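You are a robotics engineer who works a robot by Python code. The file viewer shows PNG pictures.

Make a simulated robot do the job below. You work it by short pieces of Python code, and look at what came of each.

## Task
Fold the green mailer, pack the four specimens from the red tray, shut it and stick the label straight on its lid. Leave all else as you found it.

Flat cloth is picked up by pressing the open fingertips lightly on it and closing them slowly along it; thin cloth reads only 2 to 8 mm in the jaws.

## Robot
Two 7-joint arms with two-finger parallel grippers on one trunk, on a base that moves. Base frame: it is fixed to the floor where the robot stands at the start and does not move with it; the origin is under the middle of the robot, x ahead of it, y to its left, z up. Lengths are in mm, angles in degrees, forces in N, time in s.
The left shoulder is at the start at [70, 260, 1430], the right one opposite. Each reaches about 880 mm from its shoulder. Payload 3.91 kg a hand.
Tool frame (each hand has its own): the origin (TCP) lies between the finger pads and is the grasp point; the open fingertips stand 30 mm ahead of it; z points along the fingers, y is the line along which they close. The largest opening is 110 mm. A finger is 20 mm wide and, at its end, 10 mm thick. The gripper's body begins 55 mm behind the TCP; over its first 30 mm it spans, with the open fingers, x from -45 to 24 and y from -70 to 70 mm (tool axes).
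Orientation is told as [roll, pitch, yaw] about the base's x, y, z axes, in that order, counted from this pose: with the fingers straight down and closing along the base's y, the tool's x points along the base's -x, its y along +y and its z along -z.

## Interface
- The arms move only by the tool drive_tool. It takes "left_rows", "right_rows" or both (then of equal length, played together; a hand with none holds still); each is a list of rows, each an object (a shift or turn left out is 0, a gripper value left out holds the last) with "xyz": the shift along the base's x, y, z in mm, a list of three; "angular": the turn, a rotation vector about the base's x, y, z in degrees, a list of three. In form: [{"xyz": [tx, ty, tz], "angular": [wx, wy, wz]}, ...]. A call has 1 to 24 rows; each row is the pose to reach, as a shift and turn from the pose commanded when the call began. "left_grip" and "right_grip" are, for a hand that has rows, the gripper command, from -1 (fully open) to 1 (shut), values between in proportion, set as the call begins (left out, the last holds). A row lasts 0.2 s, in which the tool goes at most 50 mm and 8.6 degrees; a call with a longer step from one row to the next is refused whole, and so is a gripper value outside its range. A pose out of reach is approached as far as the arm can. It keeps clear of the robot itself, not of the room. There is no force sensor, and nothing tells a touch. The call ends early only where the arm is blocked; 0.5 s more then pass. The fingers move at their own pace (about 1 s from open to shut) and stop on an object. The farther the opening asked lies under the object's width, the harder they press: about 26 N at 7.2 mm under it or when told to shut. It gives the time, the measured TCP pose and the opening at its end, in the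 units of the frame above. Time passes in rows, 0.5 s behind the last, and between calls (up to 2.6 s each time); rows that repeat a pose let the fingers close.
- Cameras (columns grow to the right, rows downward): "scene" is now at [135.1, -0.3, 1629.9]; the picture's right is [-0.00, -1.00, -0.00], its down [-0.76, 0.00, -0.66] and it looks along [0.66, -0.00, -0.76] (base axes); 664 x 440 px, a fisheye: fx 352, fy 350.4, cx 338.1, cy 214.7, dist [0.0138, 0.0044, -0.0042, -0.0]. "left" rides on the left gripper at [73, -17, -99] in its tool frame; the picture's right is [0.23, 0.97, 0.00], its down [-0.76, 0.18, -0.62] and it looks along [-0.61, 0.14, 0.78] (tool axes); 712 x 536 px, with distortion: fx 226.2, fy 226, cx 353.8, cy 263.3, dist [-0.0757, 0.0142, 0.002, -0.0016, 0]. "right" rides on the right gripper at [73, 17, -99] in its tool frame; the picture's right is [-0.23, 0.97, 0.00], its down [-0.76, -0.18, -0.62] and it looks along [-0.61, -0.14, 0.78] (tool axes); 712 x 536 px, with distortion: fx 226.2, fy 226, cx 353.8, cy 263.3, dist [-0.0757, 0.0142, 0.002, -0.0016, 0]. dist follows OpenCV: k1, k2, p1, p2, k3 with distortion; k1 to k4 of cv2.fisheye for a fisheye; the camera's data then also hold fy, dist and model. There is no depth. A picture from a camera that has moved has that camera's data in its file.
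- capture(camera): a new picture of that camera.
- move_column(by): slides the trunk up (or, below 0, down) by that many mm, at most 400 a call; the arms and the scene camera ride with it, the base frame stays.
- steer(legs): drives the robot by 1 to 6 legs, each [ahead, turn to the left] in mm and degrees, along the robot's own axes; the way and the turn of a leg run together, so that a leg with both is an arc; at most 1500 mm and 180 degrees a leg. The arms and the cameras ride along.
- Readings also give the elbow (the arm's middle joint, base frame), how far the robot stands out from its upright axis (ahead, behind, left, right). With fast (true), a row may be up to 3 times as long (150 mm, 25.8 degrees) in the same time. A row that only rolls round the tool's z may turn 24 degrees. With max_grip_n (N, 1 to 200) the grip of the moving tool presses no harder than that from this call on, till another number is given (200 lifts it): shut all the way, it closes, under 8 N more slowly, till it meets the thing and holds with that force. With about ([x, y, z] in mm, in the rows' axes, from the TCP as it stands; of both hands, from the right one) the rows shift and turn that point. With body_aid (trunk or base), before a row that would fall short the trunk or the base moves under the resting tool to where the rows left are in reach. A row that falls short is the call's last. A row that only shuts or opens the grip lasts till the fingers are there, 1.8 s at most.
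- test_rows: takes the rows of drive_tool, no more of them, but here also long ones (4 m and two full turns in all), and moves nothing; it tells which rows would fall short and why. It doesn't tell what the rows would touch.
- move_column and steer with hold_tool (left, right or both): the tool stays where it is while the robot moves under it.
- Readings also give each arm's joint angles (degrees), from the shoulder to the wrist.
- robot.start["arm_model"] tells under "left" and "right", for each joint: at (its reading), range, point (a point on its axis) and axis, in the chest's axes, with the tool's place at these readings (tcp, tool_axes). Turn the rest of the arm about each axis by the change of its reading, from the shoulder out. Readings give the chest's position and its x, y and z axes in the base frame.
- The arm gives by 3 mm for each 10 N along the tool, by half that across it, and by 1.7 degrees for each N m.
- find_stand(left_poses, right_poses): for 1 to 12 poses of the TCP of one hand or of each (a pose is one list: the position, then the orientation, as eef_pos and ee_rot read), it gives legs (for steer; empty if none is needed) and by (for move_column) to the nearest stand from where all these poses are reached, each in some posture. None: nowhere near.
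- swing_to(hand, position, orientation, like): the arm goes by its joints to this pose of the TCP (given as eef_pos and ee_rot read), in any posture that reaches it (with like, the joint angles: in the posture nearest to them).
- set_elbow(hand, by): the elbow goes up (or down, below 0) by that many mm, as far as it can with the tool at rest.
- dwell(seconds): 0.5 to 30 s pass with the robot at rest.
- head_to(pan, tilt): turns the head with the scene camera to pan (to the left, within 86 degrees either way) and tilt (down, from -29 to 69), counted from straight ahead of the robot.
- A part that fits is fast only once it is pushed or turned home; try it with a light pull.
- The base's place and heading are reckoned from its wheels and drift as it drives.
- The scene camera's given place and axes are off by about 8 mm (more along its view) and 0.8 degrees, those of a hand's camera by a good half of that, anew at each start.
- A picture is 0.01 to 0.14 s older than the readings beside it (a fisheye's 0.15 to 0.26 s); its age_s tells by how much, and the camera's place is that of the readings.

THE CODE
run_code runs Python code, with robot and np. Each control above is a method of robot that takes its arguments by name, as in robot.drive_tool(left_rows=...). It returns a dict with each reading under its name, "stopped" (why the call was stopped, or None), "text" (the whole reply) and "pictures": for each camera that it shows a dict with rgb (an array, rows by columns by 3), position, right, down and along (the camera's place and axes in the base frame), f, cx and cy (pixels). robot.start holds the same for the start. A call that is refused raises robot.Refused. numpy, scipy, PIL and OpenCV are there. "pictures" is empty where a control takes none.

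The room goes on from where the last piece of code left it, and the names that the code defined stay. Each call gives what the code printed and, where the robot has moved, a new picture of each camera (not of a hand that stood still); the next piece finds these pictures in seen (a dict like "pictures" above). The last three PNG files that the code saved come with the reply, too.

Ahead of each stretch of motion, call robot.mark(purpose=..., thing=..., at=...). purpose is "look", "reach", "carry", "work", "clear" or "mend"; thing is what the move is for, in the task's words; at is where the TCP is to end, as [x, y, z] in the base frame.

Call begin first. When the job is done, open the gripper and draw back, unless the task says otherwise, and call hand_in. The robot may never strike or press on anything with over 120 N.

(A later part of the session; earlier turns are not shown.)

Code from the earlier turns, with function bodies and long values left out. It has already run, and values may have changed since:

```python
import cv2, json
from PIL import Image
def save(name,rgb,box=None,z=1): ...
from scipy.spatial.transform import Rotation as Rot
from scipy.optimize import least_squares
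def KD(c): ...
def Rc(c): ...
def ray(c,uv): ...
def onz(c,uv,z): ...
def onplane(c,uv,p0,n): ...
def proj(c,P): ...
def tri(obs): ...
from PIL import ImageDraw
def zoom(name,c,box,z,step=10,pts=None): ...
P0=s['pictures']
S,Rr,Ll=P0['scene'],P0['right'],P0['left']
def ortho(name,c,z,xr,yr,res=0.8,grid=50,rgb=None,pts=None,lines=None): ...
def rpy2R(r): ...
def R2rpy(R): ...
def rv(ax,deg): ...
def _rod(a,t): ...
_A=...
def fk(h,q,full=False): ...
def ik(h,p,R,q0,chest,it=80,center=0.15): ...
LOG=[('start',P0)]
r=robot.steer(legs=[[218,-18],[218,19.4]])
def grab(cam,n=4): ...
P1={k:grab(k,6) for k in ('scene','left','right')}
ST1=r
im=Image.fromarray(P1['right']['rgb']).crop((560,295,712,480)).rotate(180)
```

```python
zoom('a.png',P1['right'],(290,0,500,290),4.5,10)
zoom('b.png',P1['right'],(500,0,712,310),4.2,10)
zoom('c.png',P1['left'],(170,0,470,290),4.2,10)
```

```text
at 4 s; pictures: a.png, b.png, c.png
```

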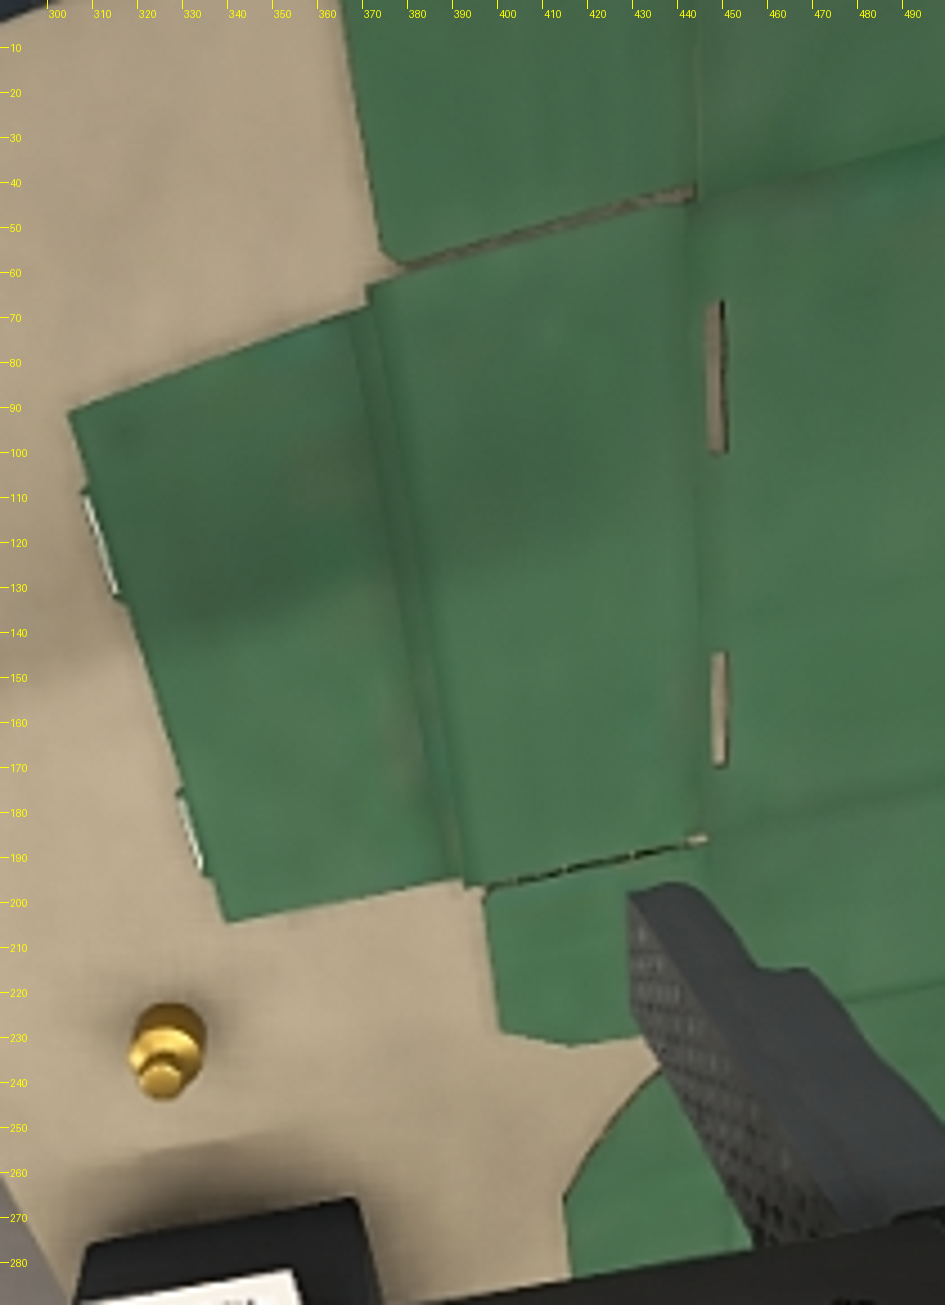

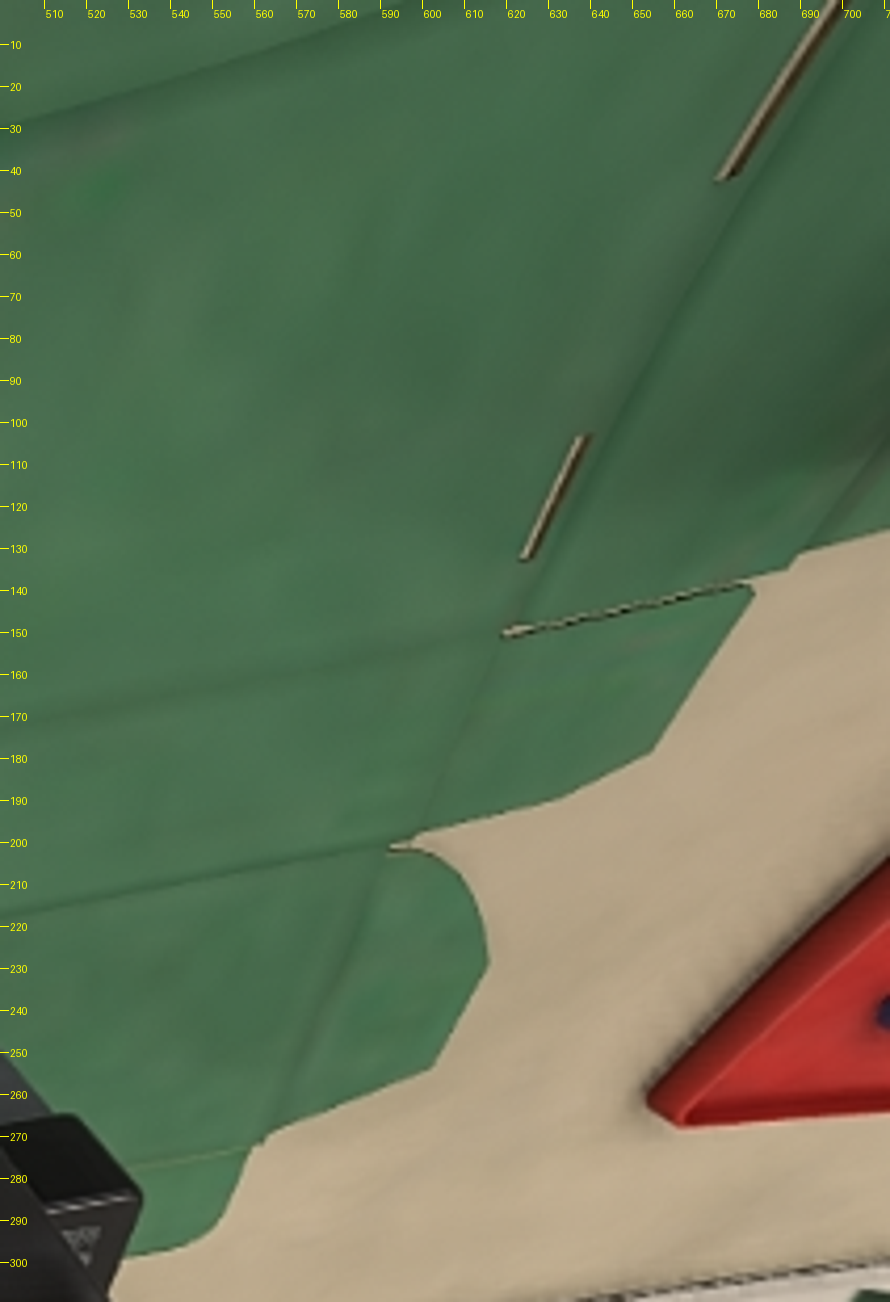

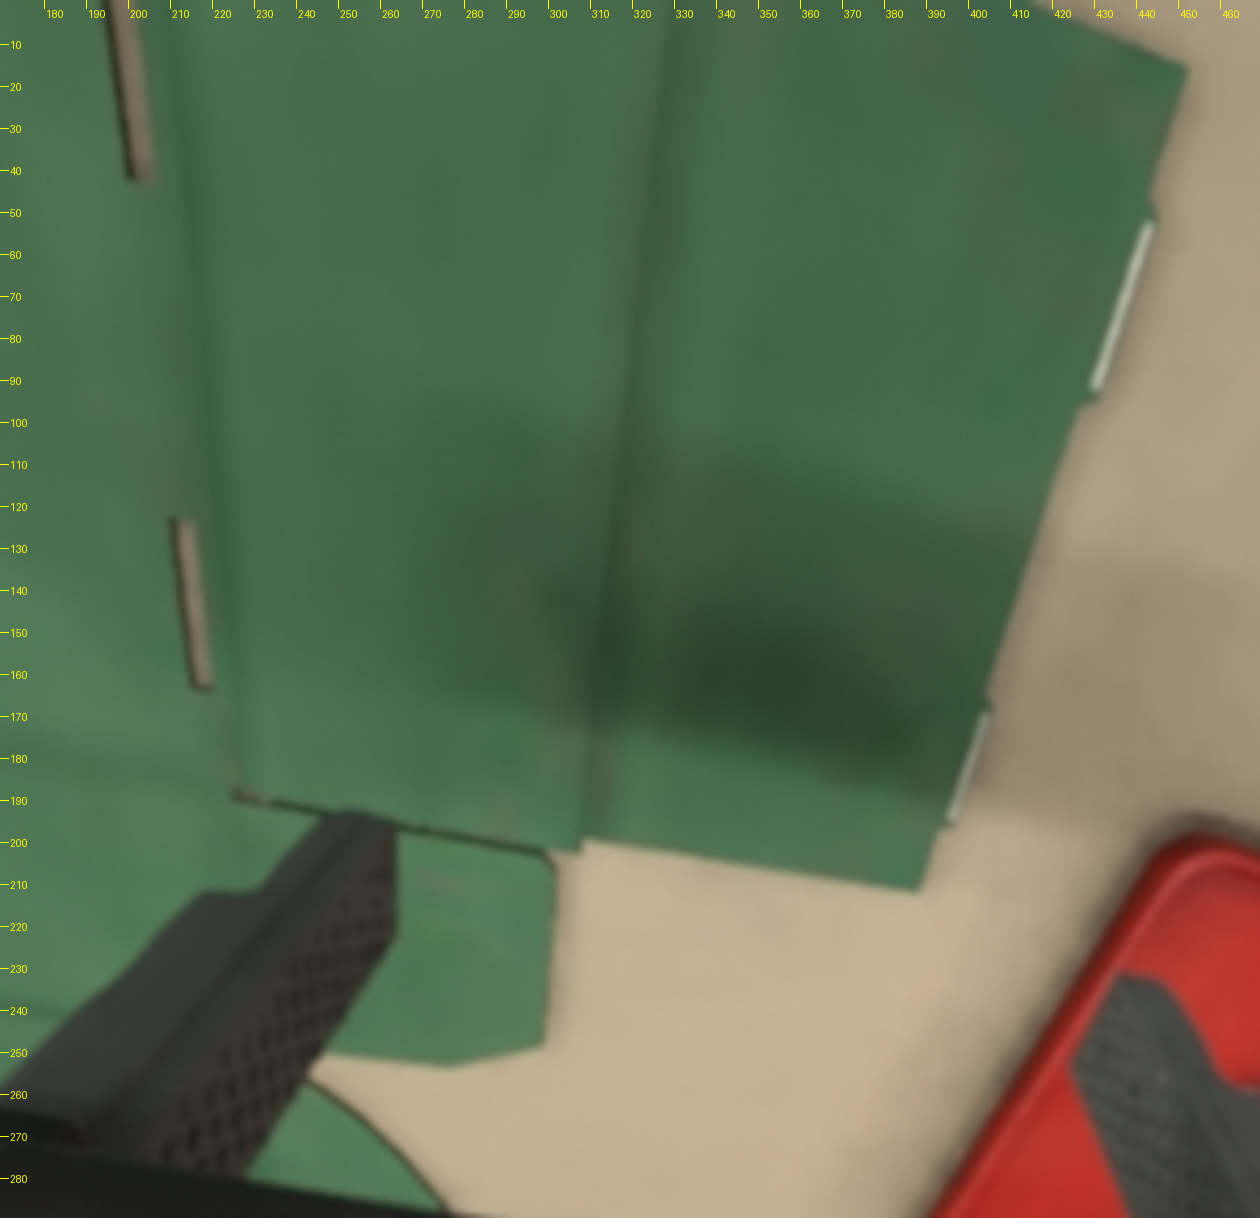

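```python
def Z(b,z): return lambda x,y:(b[0]+x/z-.5,b[1]+y/z-.5)
ra,rb,lc,s1,s0=Z((290,0),4.5),Z((500,0),4.2),Z((170,0),4.2),Z((245,185),5),Z((280,105),6)
r0,l0=Z((500,220),4),Z((0,250),5)
# obs: (camname, stand, camdict, pointname, uv)
OBS=[]
def add(cam,stand,c,f,**kw):
    for k,v in kw.items(): OBS.append((cam,stand,c,k,np.array(f(*v))))
add('right',1,P1['right'],ra,Rwn=(68,412),Rwf=(227,922),Ron=(365,287),Rof=(465,888),Rs1=(716,301),Rs2=(718,455),Rs3=(720,652),Rs4=(720,768),Rgf=(696,190),Rgb=(707,839),Reb=(500,1030),Rd1=(564,1198))
add('right',1,P1['right'],rb,Ls2=(725,179),Ls3=(586,436),Ls4=(525,560),Lgb=(501,633),Lof=(789,568),Leb=(654,750),Lec=(562,797),Ld1=(490,963),Ld2=(432,1068))
add('left',1,P1['left'],lc,Ls2=(140,181),Ls3=(182,519),Ls4=(202,691),Lgb=(232,795),Lof=(581,853),Lwf=(920,892),Lwn=(1189,67),Leb=(545,1045),Lec=(452,1067))
add('scene',1,P1['scene'],s1,Lwn=(45,791),Lwf=(76,506),Rwn=(1254,749),Rwf=(1188,485),Ls1=(408,765),Ls2=(408,699),Ls3=(409,599),Ls4=(409,540),Rs1=(925,745),Rs2=(917,681),Rs3=(899,586),Rs4=(892,528),Rgf=(940,793),Rgb=(906,485),Lgb=(402,496),Reb=(1014,391),Ld2=(301,186),Ld1=(294,262),Rd1=(955,258),Rd2=(934,180),Ron=(1103,777),Rof=(1043,485))
add('scene',0,P0['scene'],s0,Lwn=(84,599),Lwf=(96,397),Rwn=(1182,582),Rwf=(1109,392),Ls1=(416,573),Ls2=(413,523),Ls3=(405,451),Ls4=(403,413),Rs1=(878,566),Rs2=(868,516),Rs3=(846,445),Rs4=(838,408),Ld2=(283,171),Rd2=(861,171))
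add('right',0,P0['right'],r0,Lwn=(427,220),Lwf=(328,389))
add('left',0,P0['left'],l0,Rs1=(332,367),Rs2=(391,422),Rs3=(467,497),Rgf=(273,321),Rwf=(85,513))
# points fixed to the hands: finger tip inner corners in tool frame
FIX=[]
def toolpt(st,h,p): return np.array(st[h+'_eef_pos'])+rpy2R(st[h+'_ee_rot'])@np.array(p,float)
for p,uv in [((10,55,30),ra(627,893)),((-10,55,30),ra(630,1015))]: print(proj(P1['right'],toolpt(ST1,'right',p)),uv)
for p,uv in [((10,-55,30),lc(397,825)),((-10,-55,30),lc(398,935)),((10,55,30),lc(1116,973)),((-10,55,30),lc(1070,1065))]: print(proj(P1['left'],toolpt(ST1,'left',p)),uv)
def corr(c,e):
    R=Rc(c);c2=dict(c);c2['position']=np.array(c['position'])+R.T@e[:3];R2=Rot.from_rotvec(np.radians(e[3:6])).as_matrix()@R
    c2['right'],c2['down'],c2['along']=R2;return c2
def shiftcam(c,b):
    Rz=rv((0,0,1),b[2]);c2=dict(c);c2['position']=Rz@np.array(c['position'])+[b[0],b[1],0]
    for k in('right','down','along'):c2[k]=Rz@np.array(c[k])
    return c2
def BA(OBS,FIX,flat=(),verbose=True):
    names=sorted({o[3] for o in OBS});cams=['scene','left','right']
    X0=[]
    for n in names:
        oo=[(o[2],o[4]) for o in OBS if o[3]==n];X0.append(tri(oo)[0])
    x0=np.r_[np.zeros(18+3),853,np.ravel(X0)]
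    groups={}
    for o in OBS: groups.setdefault(id(o[2]),[]).append(o)
    def res(x,det=False):
        E={c:x[6*i:6*i+6] for i,c in enumerate(cams)};b=x[18:21];X=x[22:].reshape(-1,3);r=[];dd=[]
        for g in groups.values():
            c=corr(g[0][2],E[g[0][0]])
            if g[0][1]==0:c=shiftcam(c,b)
            d=proj(c,X[[names.index(o[3]) for o in g]])-np.array([o[4] for o in g]);r+=list(d.ravel()/0.45);dd.append((g[0][0],g[0][1],np.sqrt((d**2).mean()),np.abs(d).max()))
        for cam,c,P,uv,sg in FIX:
            d=proj(corr(c,E[cam]),P)[0]-uv;r+=list(d/sg);dd.append(('fix',cam,d))
        r+=list(E['scene']/[5,5,8,.6,.6,.6])+list(E['left']/[3,3,4,.4,.4,.4])+list(E['right']/[3,3,4,.4,.4,.4])+list(b/[6,6,.5])
        r+=[(X[names.index(n),2]-x[21])/0.5 for n in flat]
        return dd if det else np.array(r)
    so=least_squares(res,x0,loss='soft_l1');x=so.x
    cov=np.linalg.inv(so.jac.T@so.jac);sd=np.sqrt(np.diag(cov))
    E={c:x[6*i:6*i+6] for i,c in enumerate(cams)};X=dict(zip(names,x[22:].reshape(-1,3)))
    if verbose:
        for c in cams:print(c,np.round(E[c],2).tolist())
        print('base',x[18:21],'zflat',x[21],sd[21]);print(res(x,True))
    return E,X,x[21]
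E,X,zf=BA(OBS,FIX,flat=['Ls1','Ls2','Ls3','Ls4','Rs1','Rs2','Rs3','Rs4','Rgf','Rgb','Lgb'])
for k,v in X.items():print(k,v)
```

```text
[[434.2 197.2]] (428.83333333333337, 197.94444444444446)
[[434.9 225.3]] (429.5, 225.05555555555554)
[[269.3 200. ]] (264.0238095238095, 195.92857142857142)
[[269.  227.9]] (264.26190476190476, 222.11904761904762)
[[436.3 235.2]] (435.2142857142857, 231.16666666666666)
[[424.2 258.1]] (424.26190476190476, 253.07142857142856)
scene [-0.15, 7.13, 10.32, -0.35, -0.16, 0.37]
left [-0.64, 1.49, 1.54, 0.38, -0.34, -0.1]
right [-0.08, -0.01, -5.74, 0.96, -0.21, -0.04]
base [-14.    1.9   0.1] zflat 859.2543831429725 4.563897298601646
[('right', 1, np.float64(0.15585147729746124), np.float64(0.41436773040953767)), ('left', 1, np.float64(0.1339414633179904), np.float64(0.3904772973163517)), ('scene', 1, np.float64(0.4307178562434486), np.float64(2.4159368261418877)), ('scene', 0, np.float64(0.3031919897781244), np.float64(0.7062239026604118)), ('right', 0, np.float64(0.22882448939398367), np.float64(0.32122640454770135)), ('left', 0, np.float64(0.12377207348915673), np.float64(0.25229897833105497))]
Ld1 [1135.3   42.6  861.1]
Ld2 [1191.1   43.4  861.9]
Leb [1045.6   56.2  859.7]
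Lec [1059.1   31.9  860. ]
Lgb [992.3 -22.6 859.1]
Lof [988.1  58.3 859.1]
Ls1 [849.2 -31.9 859.2]
Ls2 [883.6 -31.  859.3]
Ls3 [935.5 -28.4 859.4]
Ls4 [969.  -27.2 859.2]
Lwf [976.7 139.  861.1]
Lwn [827.4 132.6 859.4]
Rd1 [1147.4 -323.6  860.6]
Rd2 [1209.7 -321.7  856.8]
Reb [1060.1 -343.7  860.3]
Rgb [1001.6 -270.6  859.4]
Rgf [ 835.5 -275.8  859.2]
Rof [1003.2 -350.6  858.7]
Ron [ 839.6 -356.8  857.7]
Rs1 [ 858.5 -270.6  859.3]
Rs2 [ 892.7 -269.6  859.2]
Rs3 [ 944.  -267.6  859.4]
Rs4 [ 978.4 -266.9  859.2]
Rwf [ 999.7 -432.   857.8]
Rwn [ 849.4 -437.3  857.8]
at 4 s; pictures: none, as the robot has not moved
```

```python
def C(cam,c): return corr(c,E[cam])
ctr=np.mean([X[k] for k in ['Ls1','Ls2','Ls3','Ls4','Rs1','Rs2','Rs3','Rs4']],0)
dv=np.mean([X['Ls%d'%i]-X['Rs%d'%i] for i in (1,2,3,4)],0);yaw=np.degrees(np.arctan2(-dv[0],dv[1]));print(ctr,yaw)
Rb=rv((0,0,1),yaw)
for k,v in X.items():print(k,Rb.T@(v-ctr),end='; ')
def orthoB(name,c,z,xr,yr,res=0.5,grid=20,lines=None):
    xs=np.arange(xr[1],xr[0],-res);ys=np.arange(yr[1],yr[0],-res)
    Xg,Yg=np.meshgrid(xs,ys,indexing='ij')
    uv=proj(c,np.c_[Xg.ravel(),Yg.ravel(),np.full(Xg.size,z)]@Rb.T+ctr).reshape(*Xg.shape,2).astype(np.float32)
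    img=cv2.remap(np.asarray(c['rgb']).astype(np.uint8),uv[...,0],uv[...,1],cv2.INTER_CUBIC)
    im=Image.fromarray(img);d=ImageDraw.Draw(im,'RGBA')
    for x in range(int(np.ceil(xr[0]/grid))*grid,int(xr[1]),grid):
        r=(xr[1]-x)/res; d.line([(0,r),(im.width,r)],fill=(255,255,255,35)); d.text((2,r-5),str(x),fill=(255,255,0))
    for y in range(int(np.ceil(yr[0]/grid))*grid,int(yr[1]),grid):
        r=(yr[1]-y)/res; d.line([(r,0),(r,im.height)],fill=(255,255,255,35)); d.text((r-8,2),str(y),fill=(255,255,0))
    if lines is not None:
        for l in lines: d.line([((yr[1]-p[1])/res,(xr[1]-p[0])/res) for p in l],fill=(255,0,255,200))
    im.save(name)
orthoB('a.png',C('scene',P1['scene']),0,(-200,420),(-380,340),0.55)
orthoB('b.png',C('right',P1['right']),0,(-140,420),(-380,260),0.5)
print()
for p,uv in [((10,55,30),ra(627,893)),((-10,55,30),ra(630,1015))]: print(proj(C('right',P1['right']),toolpt(ST1,'right',p)),uv)
for p,uv in [((10,-55,30),lc(397,825)),((-10,-55,30),lc(398,935)),((10,55,30),lc(1116,973)),((-10,55,30),lc(1070,1065))]: print(proj(C('left',P1['left']),toolpt(ST1,'left',p)),uv)
cs=C('scene',P1['scene'])
pts=[toolpt(ST1,h,(a,b*c,z)) for h in('left','right') for a in(10,-10) for b in (1,-1) for c in(55,65) for z in (30,)]+[toolpt(ST1,h,(a,b*c,z)) for h in('left','right') for a,c,z in [(24,70,-55),(24,70,-85)] for b in(1,-1)]
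zoom('c1.png',cs,(215,180,315,295),7,10,proj(cs,pts));zoom('c2.png',cs,(465,160,565,275),7,10,proj(cs,pts))
def hcat(name,*fs):
    ims=[Image.open(f) for f in fs];o=Image.new('RGB',(sum(i.width for i in ims),max(i.height for i in ims)));x=0
    for i in ims:o.paste(i,(x,0));x+=i.width
    o.save(name)
    import os
    for f in fs: os.remove(f)
hcat('c.png','c1.png','c2.png')
```

```text
[ 913.9 -149.1  859.3] 2.1722851524258187
Ld1 [228.5 183.2   1.9]; Ld2 [284.3 181.9   2.7]; Leb [139.5 200.2   0.4]; Lec [152.  175.4   0.8]; Lgb [ 83.2 123.5  -0.1]; Lof [ 82.  204.5  -0.2]; Ls1 [-60.2 119.6  -0. ]; Ls2 [-25.8 119.2  -0. ]; Ls3 [ 26.2 119.8   0.1]; Ls4 [ 59.8 119.8  -0. ]; Lwf [ 73.7 285.6   1.8]; Lwn [-75.7 284.8   0.1]; Rd1 [ 226.8 -183.2    1.3]; Rd2 [ 289.1 -183.6   -2.5]; Reb [ 138.7 -199.9    1.1]; Rgb [  83.1 -124.7    0.1]; Rgf [ -83.1 -123.6   -0.1]; Rof [  81.7 -204.7   -0.6]; Ron [ -82.1 -204.7   -1.5]; Rs1 [ -59.9 -119.2    0. ]; Rs2 [ -25.7 -119.6   -0.1]; Rs3 [  25.6 -119.6    0.1]; Rs4 [  60.  -120.1   -0. ]; Rwf [  75.1 -285.9   -1.4]; Rwn [ -75.3 -285.5   -1.5]; 
[[430.6 195.8]] (428.83333333333337, 197.94444444444446)
[[431.3 222.8]] (429.5, 225.05555555555554)
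[[267.7 195.2]] (264.0238095238095, 195.92857142857142)
[[267.5 223.8]] (264.26190476190476, 222.11904761904762)
[[436.5 231.1]] (435.2142857142857, 231.16666666666666)
[[424.3 254.4]] (424.26190476190476, 253.07142857142856)
at 4 s; pictures: a.png, b.png, c.png
```

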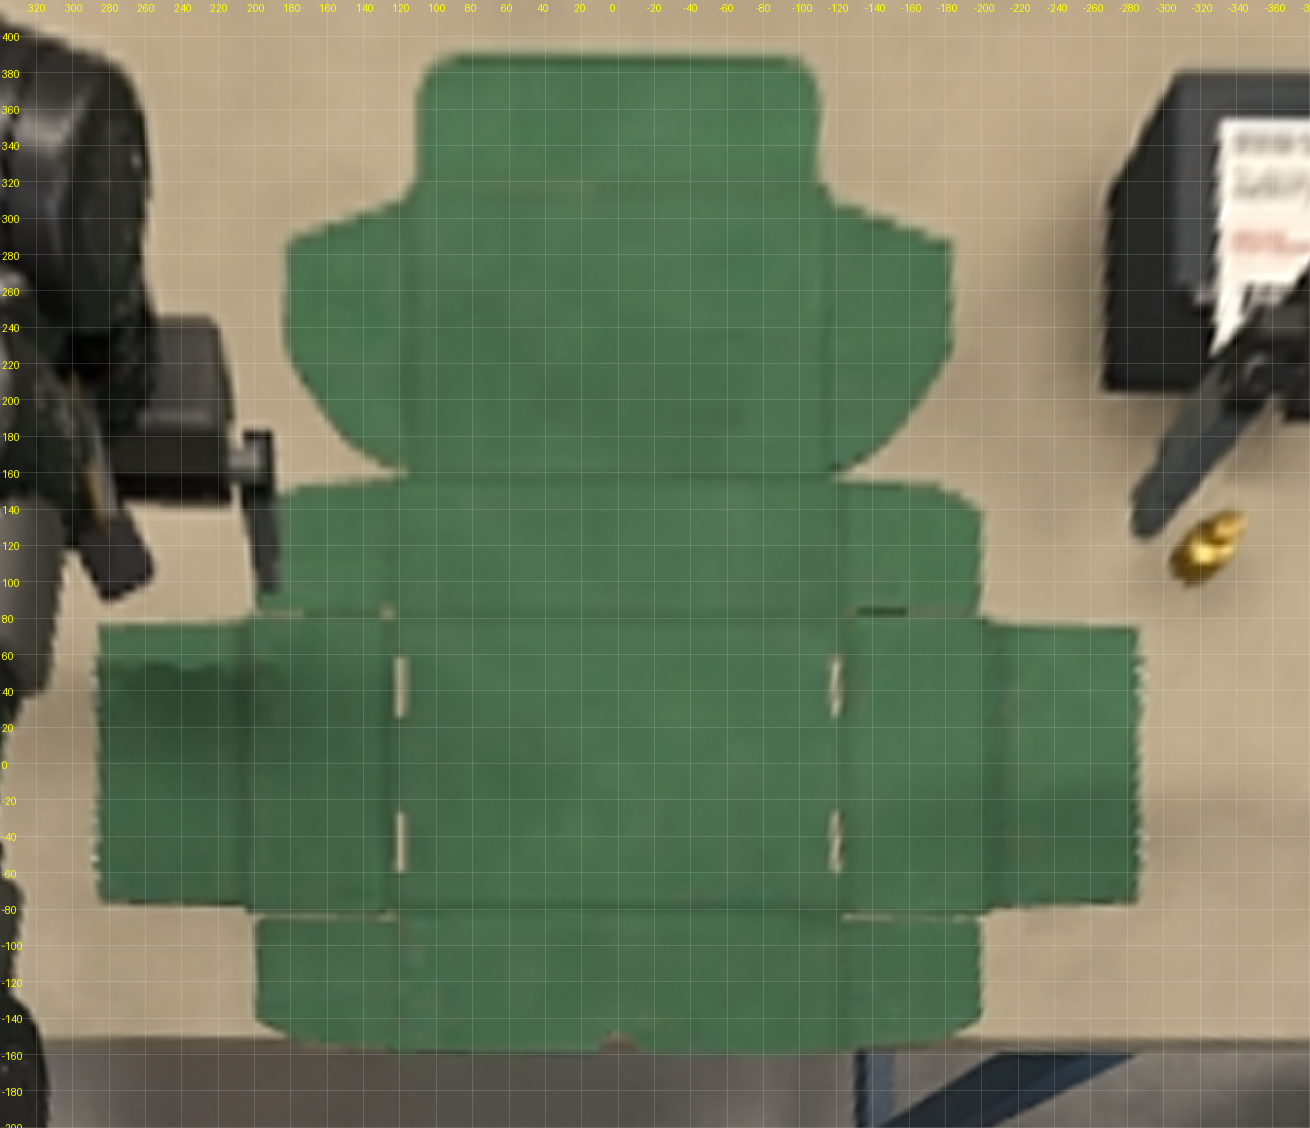

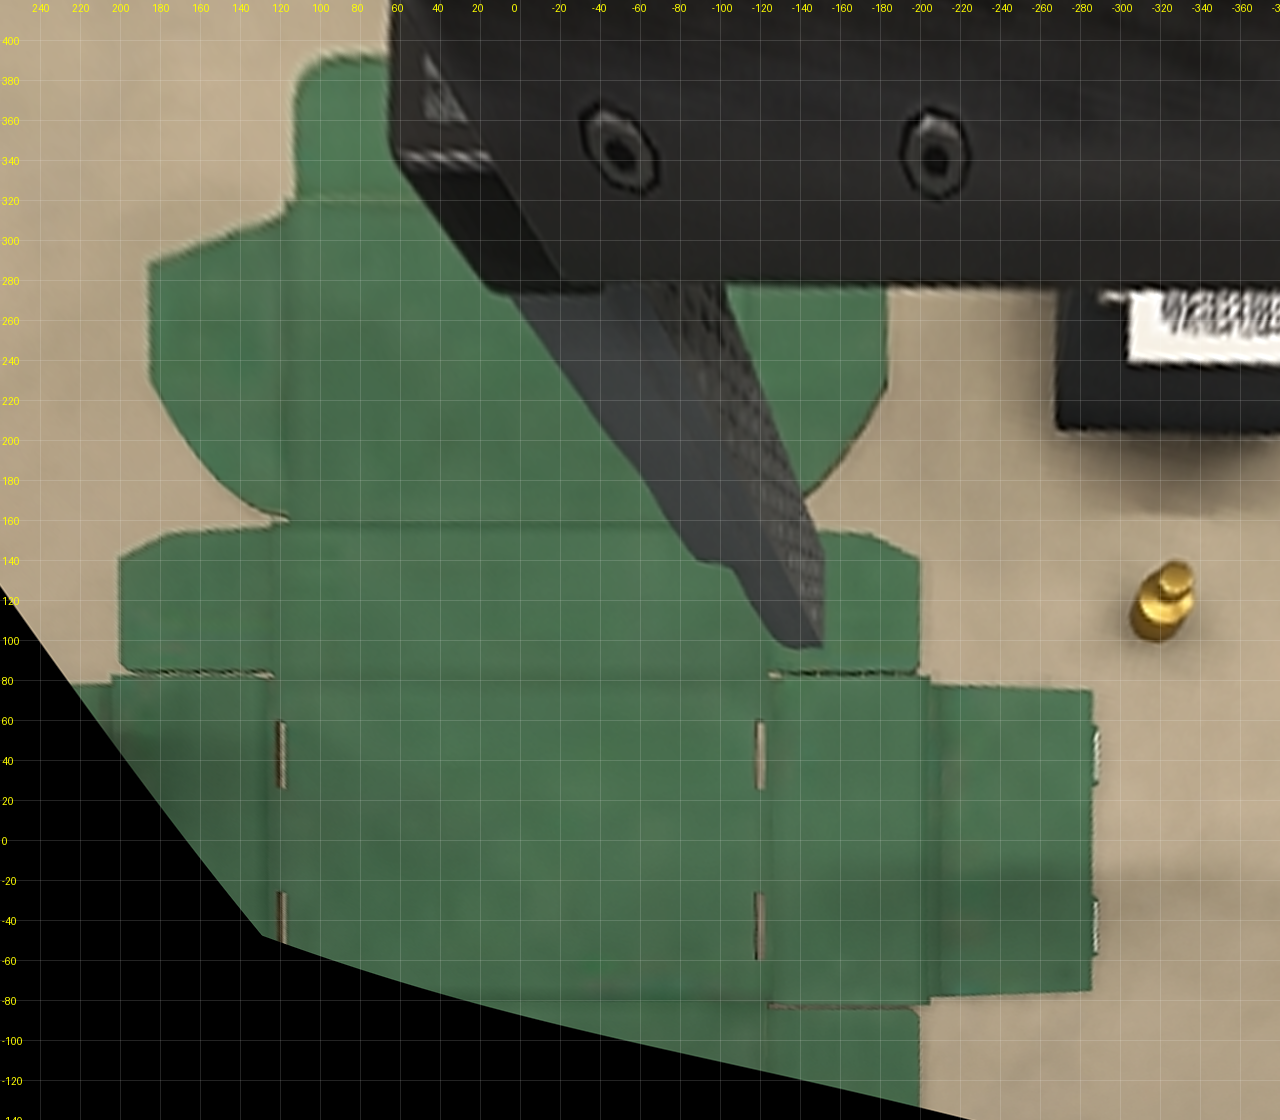

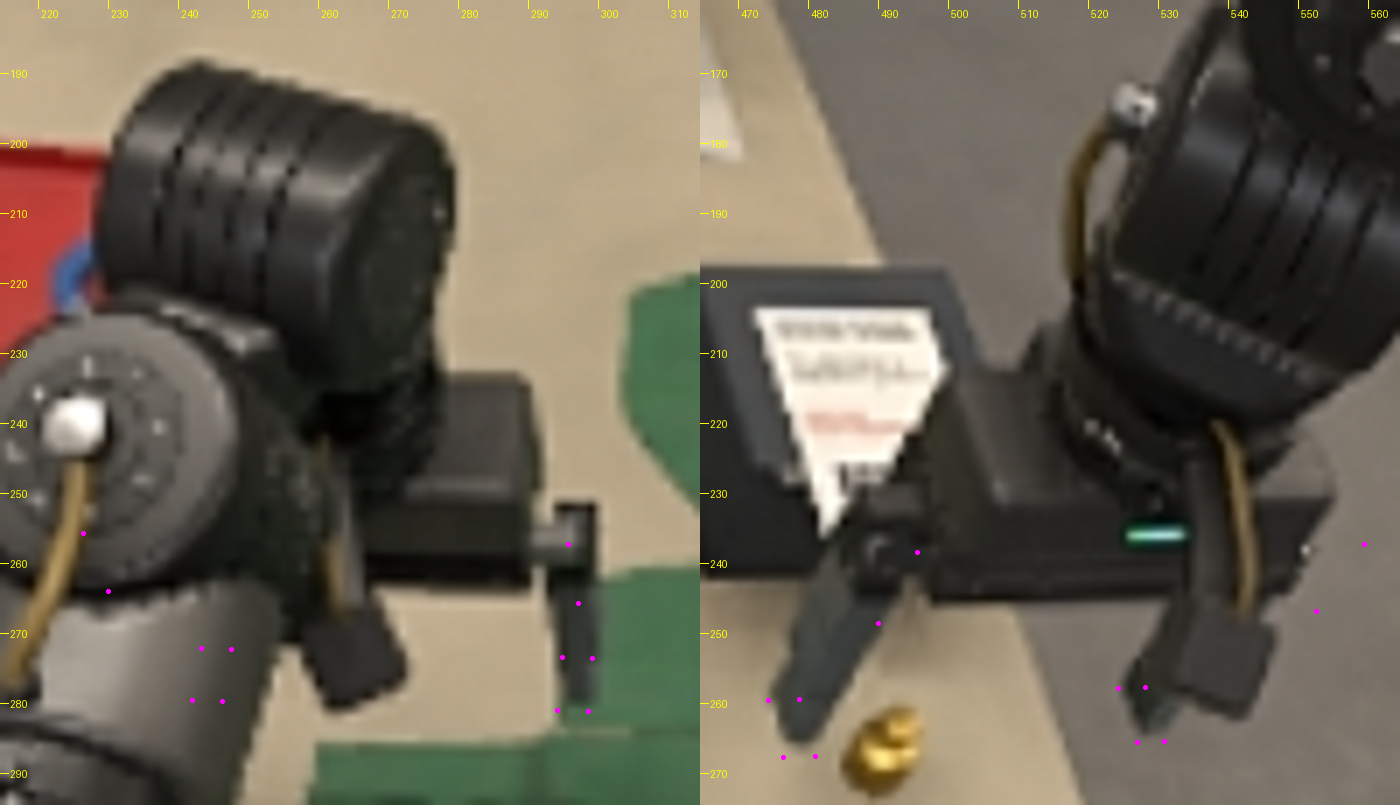

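```python
from scipy.spatial.transform import Slerp
from scipy.interpolate import PchipInterpolator
CUR=ST1
CMD={h:(np.array(CUR[h+'_eef_pos'],float),rpy2R(CUR[h+'_ee_rot'])) for h in('left','right')}
def W(p): return Rb@np.array(p,float)+ctr
def Bx(p): return Rb.T@(np.array(p,float)-ctr)
def RB(r=0,p=0,y=0): return Rb@rpy2R((r,p,y))
def pose(pt,R,tool=(0,0,30)):
    "pose that puts tool point `tool` at box-frame point pt"
    return (W(pt)-R@np.array(tool,float),R)
def ang(Ra,Rb_): return np.degrees(np.linalg.norm(Rot.from_matrix(Rb_@Ra.T).as_rotvec()))
def path(p0,wps,v=35,w=7.0,smooth=True,n=None,ease=True):
    "wps: list of (pos,R) or (pos,R,v). returns list of (pos,R) rows"
    P=[p0[0]];Rs=[p0[1]];T=[0]
    for wp in wps:
        vv=wp[2] if len(wp)>2 else v
        dt=max(np.linalg.norm(wp[0]-P[-1])/vv,ang(Rs[-1],wp[1])/w,1e-3);P.append(wp[0]);Rs.append(wp[1]);T.append(T[-1]+dt)
    T=np.array(T);P=np.array(P);sl=Slerp(T,Rot.from_matrix(np.array(Rs)))
    f=PchipInterpolator(T,P) if (smooth and len(T)>2) else (lambda t:np.stack([np.interp(t,T,P[:,i]) for i in range(3)],-1))
    N=n or max(1,int(np.ceil(T[-1]+(1 if ease and T[-1]>2 else 0))))
    while True:
        wts=np.ones(N)
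        if ease and N>3: wts[0]=wts[-1]=0.5
        t=np.minimum(np.cumsum(wts)/wts.sum()*T[-1],T[-1])
        out=list(zip(f(t),sl(t).as_matrix()));pp=[p0[:2]]+out
        if all(np.linalg.norm(b[0]-a[0])<=49.5 and ang(a[1],b[1])<=8.5 for a,b in zip(pp,pp[1:])): return out
        N+=1
def rows(p0,ps):
    return [dict(xyz=[float(x) for x in p-p0[0]],angular=[float(x) for x in np.degrees(Rot.from_matrix(R@p0[1].T).as_rotvec())]) for p,R in ps]
def both(L=None,R=None,**kw):
    o={}
    if L:o['left']=path(CMD['left'],L,**kw)
    if R:o['right']=path(CMD['right'],R,**kw)
    if len(o)==2:
        for _ in range(3):
            N=max(len(x) for x in o.values());k2=dict(kw,n=N)
            o={'left':path(CMD['left'],L,**k2),'right':path(CMD['right'],R,**k2)}
    return o
def test(o):
    N=len(list(o.values())[0]);idx=list(range(N)) if N<=24 else sorted(set(np.linspace(0,N-1,24).round().astype(int)))
    t=robot.test_rows(**{h+'_rows':rows(CMD[h],[ps[i] for i in idx]) for h,ps in o.items()});print(N,'rows:',t['text']);return t
def G(wd): return float(np.clip(1-2*wd/110,-1,1))
def meas(h,st=None):
    st=st or CUR;return np.array(st[h+'_eef_pos'],float),rpy2R(st[h+'_ee_rot'])
def report(hs=('left','right')):
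    for h in hs:
        p,R=meas(h);print(h,'tip(box)',Bx(p+R@[0,0,30]),'rpy',R2rpy(Rb.T@R),'err',Rb.T@(p-CMD[h][0]),round(ang(R,CMD[h][1]),1),'w',CUR[h+'_width'],'q',np.round(CUR[h+'_joint angles']).astype(int).tolist())
def run(o,lw=None,rw=None,quiet=False,**kw):
    global CUR
    N=len(list(o.values())[0]);k=int(np.ceil(N/24));m=int(np.ceil(N/k))
    for i in range(0,N,m):
        a={h+'_rows':rows(CMD[h],ps[i:i+m]) for h,ps in o.items()}
        if lw is not None:a['left_grip']=G(lw)
        if rw is not None:a['right_grip']=G(rw)
        CUR=robot.drive_tool(**a,**kw)
        if CUR['stopped']:
            print('STOPPED',CUR['stopped'],CUR['text'][:600])
            for h in o:CMD[h]=meas(h)
            report(o.keys());raise RuntimeError('stopped')
        for h,ps in o.items():CMD[h]=ps[i:i+m][-1]
    if not quiet:report(o.keys())
    return CUR
def hold(h,n=1): return {h:[CMD[h]]*n}
def sim(h,ps,q=None,chest=None):
    q=np.array(CUR[h+'_joint angles'] if q is None else q,float);ch=np.array(CUR['chest position'] if chest is None else chest,float);Ra=np.array(CUR['chest axes']).T
    worst=99;we=0
    for p,R in ps:
        q,ep,er,mg,el=ik(h,Ra.T@(p-ch),Ra.T@R,q,np.zeros(3),it=25,center=0.05);worst=min(worst,mg);we=max(we,ep+er)
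    print(h,'end q',q.round(0),'min margin',round(worst),'max err',round(we,1));return q
o=both(L=[pose((20,130,55),RB()),pose((5,45,14),RB())+(20,)],
       R=[pose((-130,-150,110),RB(0,-25)),pose((-185,-75,15),RB(0,-45)),pose((-182,-70,-8),RB(0,-45))+(15,)])
test(o);sim('left',o['left']);sim('right',o['right'])
```

```text
13 rows: left hand would fall short: row 4, 6, 7, 8, 9, 10, 11, 12, 13 (row 4: the arm would meet the robot's body; short by 12.0 mm and 0.0 degrees; another posture of the arm reaches the last pose; with body_aid the robot looks for a place from which the rows are in reach)
right hand would fall short: row 6, 7, 8, 9, 10 (row 6: joint 7 at its end (1 is at the shoulder); short by 22.0 mm and 3.0 degrees; another posture of the arm reaches the last pose; with body_aid the robot looks for a place from which the rows are in reach)
left end q [ 25. -17. -32.  60.   1. -91.  36.] min margin 6 max err 0.0
right end q [  54.   10. -147.  111.  -27.  -99.  172.] min margin 0 max err 70.3
at 4 s; pictures: scene
```

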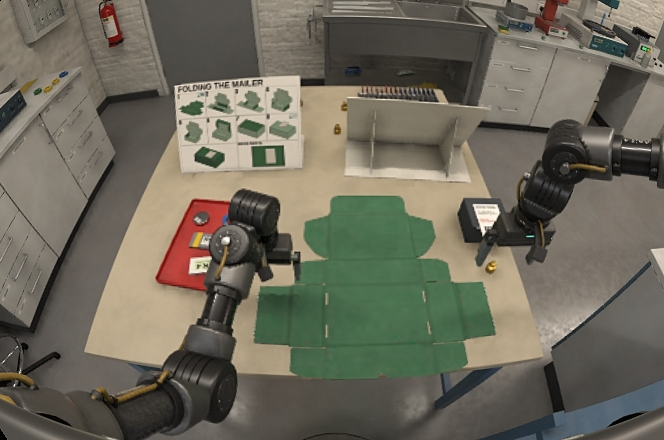

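```python
def manifold(h,ps,n=40,chest=None,seed=0,show=True):
    p,R=ps[:2];ch=np.array(CUR['chest position'] if chest is None else chest,float);Ra=np.array(CUR['chest axes']).T
    rng=np.random.default_rng(seed);m=_A[h];out=[]
    for i in range(n):
        q0=np.array([rng.uniform(10,90),rng.uniform(-10,60),rng.uniform(-130,30),rng.uniform(40,110),rng.uniform(-80,40),rng.uniform(-110,10),rng.uniform(-120,150)])
        q,ep,er,mg,el=ik(h,Ra.T@(p-ch),Ra.T@R,q0,np.zeros(3),it=40,center=0.0)
        if ep<1 and er<.5 and mg>3: out.append((q,mg,el))
    out.sort(key=lambda t:t[2][2]);keep=[]
    for t in out:
        if all(np.abs(t[0]-k[0]).max()>22 for k in keep):keep.append(t)
    if show:
        for q,mg,el in keep:print('    ',q.round(0).astype(int).tolist(),'mg',round(mg),'elbow',el.round(0))
    return keep
for nm,h,ps in [('L hold','left',pose((5,45,0),RB())),('L wing','left',pose((0,235,0),RB())),('L over','left',pose((0,100,150),RB())),
  ('R front','right',pose((-165,-70,-8),RB(0,-45))),('R front end','right',pose((-50,-70,55),RB(0,-35))),('R ear','right',pose((120,-150,0),RB())),('R ear p','right',pose((120,-150,0),RB(0,-20))),('R wing','right',pose((0,-235,0),RB())),('R over','right',pose((0,-100,150),RB()))]:
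    print(nm);manifold(h,ps)
```

```text
L hold
     [26, -17, -31, 57, -7, -88, 43] mg 6 elbow [ 251.  135. -309.]
     [25, -20, -33, 56, 22, -87, 18] mg 3 elbow [ 243.  116. -306.]
     [30, -16, -29, 53, -32, -86, 66] mg 7 elbow [ 271.  144. -300.]
     [38, -14, -36, 44, -56, -76, 93] mg 9 elbow [ 311.  150. -271.]
     [49, -14, -59, 35, -68, -52, 117] mg 9 elbow [ 352.  144. -225.]
     [56, -15, -83, 33, -69, -30, 132] mg 8 elbow [ 369.  133. -196.]
L wing
     [14, -4, -18, 82, 7, -97, 12] mg 18 elbow [ 191.  227. -358.]
     [14, -5, -9, 82, -21, -97, 32] mg 18 elbow [ 193.  222. -357.]
     [16, -3, -25, 80, 35, -97, -9] mg 18 elbow [ 202.  227. -354.]
     [17, -7, -1, 77, -50, -98, 54] mg 16 elbow [ 210.  217. -350.]
     [22, -5, -32, 70, 76, -98, -43] mg 8 elbow [ 235.  208. -338.]
     [50, 16, -72, 69, -79, -37, 134] mg 5 elbow [ 359.  334. -234.]
L over
R front
     [-12, 24, -64, 108, 59, -40, 9] mg 25 elbow [   8. -386. -353.]
     [5, 28, -91, 106, 77, -48, 18] mg 7 elbow [  97. -409. -348.]
     [-26, 12, -38, 110, 39, -34, -1] mg 34 elbow [ -73. -318. -347.]
     [-35, -13, -6, 111, 9, -30, -17] mg 10 elbow [-118. -172. -318.]
     [44, 16, -123, 106, -76, -101, -163] mg 8 elbow [ 313. -342. -280.]
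R front end
     [-9, -1, -27, 113, 49, -65, -27] mg 22 elbow [  40. -240. -378.]
     [4, 21, -55, 113, 50, -72, 7] mg 31 elbow [ 114. -371. -360.]
     [22, 35, -76, 114, 20, -77, 59] mg 30 elbow [ 202. -450. -301.]
     [30, 37, -81, 115, -1, -77, 83] mg 29 elbow [ 234. -461. -277.]
     [39, 36, -87, 114, -24, -77, 110] mg 30 elbow [ 274. -458. -252.]
     [49, 33, -97, 113, -41, -75, 136] mg 31 elbow [ 319. -441. -222.]
R ear
     [35, -2, -2, 50, 8, -85, -7] mg 21 elbow [ 311. -245. -293.]
     [35, 1, -1, 49, -14, -85, 14] mg 24 elbow [ 313. -264. -291.]
     [40, 5, -7, 41, -43, -78, 43] mg 28 elbow [ 337. -291. -268.]
     [40, -8, 5, 40, 44, -77, -43] mg 15 elbow [ 336. -209. -265.]
     [50, -12, 27, 27, 60, -57, -66] mg 11 elbow [ 373. -194. -219.]
     [51, 9, -31, 27, -60, -56, 69] mg 24 elbow [ 378. -306. -217.]
     [58, 8, -57, 19, -64, -33, 82] mg 17 elbow [ 400. -289. -185.]
     [62, 6, -82, 17, -65, -12, 95] mg 15 elbow [ 408. -271. -172.]
     [63, -10, 84, 18, 64, -9, -96] mg 13 elbow [ 407. -228. -171.]
R ear p
     [20, -1, -2, 72, 3, -72, -2] mg 22 elbow [ 230. -251. -344.]
     [22, -8, 4, 70, 22, -70, -26] mg 15 elbow [ 237. -212. -338.]
     [24, 11, -14, 69, -32, -67, 43] mg 34 elbow [ 251. -323. -327.]
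     [26, -16, 17, 67, 40, -63, -54] mg 7 elbow [ 258. -164. -315.]
     [31, 18, -30, 66, -45, -59, 67] mg 39 elbow [ 280. -362. -299.]
     [49, 26, -70, 65, -48, -39, 103] mg 36 elbow [ 340. -402. -225.]
     [59, 27, -92, 66, -44, -29, 117] mg 40 elbow [ 370. -402. -185.]
R wing
     [14, 2, 8, 83, 3, -97, -12] mg 18 elbow [ 190. -280. -359.]
     [15, 1, 15, 82, -21, -97, 5] mg 18 elbow [ 195. -276. -358.]
     [15, 4, 2, 82, 25, -97, -28] mg 18 elbow [ 195. -285. -358.]
     [20, 1, 26, 75, -63, -98, 38] mg 17 elbow [ 224. -282. -346.]
     [21, 5, -9, 73, 71, -98, -65] mg 13 elbow [ 232. -287. -342.]
     [39, 33, -48, 70, -81, -40, 106] mg 3 elbow [ 294. -446. -243.]
     [49, 37, -71, 73, -72, -28, 115] mg 12 elbow [ 318. -463. -203.]
     [61, 37, -96, 76, -60, -16, 124] mg 24 elbow [ 347. -466. -158.]
     [74, -17, 124, 78, 49, -8, -154] mg 6 elbow [ 419. -172. -121.]
R over
at 4 s; pictures: none, as the robot has not moved
```

```python
robot.mark(purpose='reach',thing='green mailer',at=[975,5,972])
CUR=robot.steer(legs=[[0,-11]])
print(CUR['text'])
def sync():
    for h in('left','right'):CMD[h]=meas(h)
sync()
P2={k:grab(k,4) for k in ('scene','left','right')};ST2=CUR
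zoom('a.png',P2['right'],(300,0,712,310),3,20)
zoom('b.png',P2['left'],(0,0,712,330),2,20)
zoom('c.png',P2['scene'],(190,175,470,410),5,10)
```

```text
time: 5.2
left_eef_pos: [978.7, -13.6, 973.0]
left_ee_rot: [0.0, 0.0, -10.1]
left_width: 109.8
left_joint angles: [23.1, -6.8, -7.8, 84.0, -10.2, -108.0, 19.6]
left_elbow: [699.0, 101.3, 1095.1]
right_eef_pos: [859.1, -494.8, 1077.4]
right_ee_rot: [0.2, 0.0, -10.0]
right_width: 110.0
right_joint angles: [98.1, 42.4, -123.3, 100.1, -61.6, 1.2, 146.3]
right_elbow: [693.8, -615.5, 1456.0]
trunk travel left (down, up): [-940.0, 0.0]
robot x, y, heading: [420.8, -62.5, -9.7]
stands out: [591.0, 284.0, 323.0, 581.0]
chest position: [418.0, -64.2, 1429.4]
chest axes: [[0.9848, -0.1739, 0.0], [0.1739, 0.9848, 0.0014], [-0.0002, -0.0013, 1.0]]
head pan, tilt: [-0.1, 49.0]
at 5 s; pictures: scene, right, left, a.png, b.png, c.png
```

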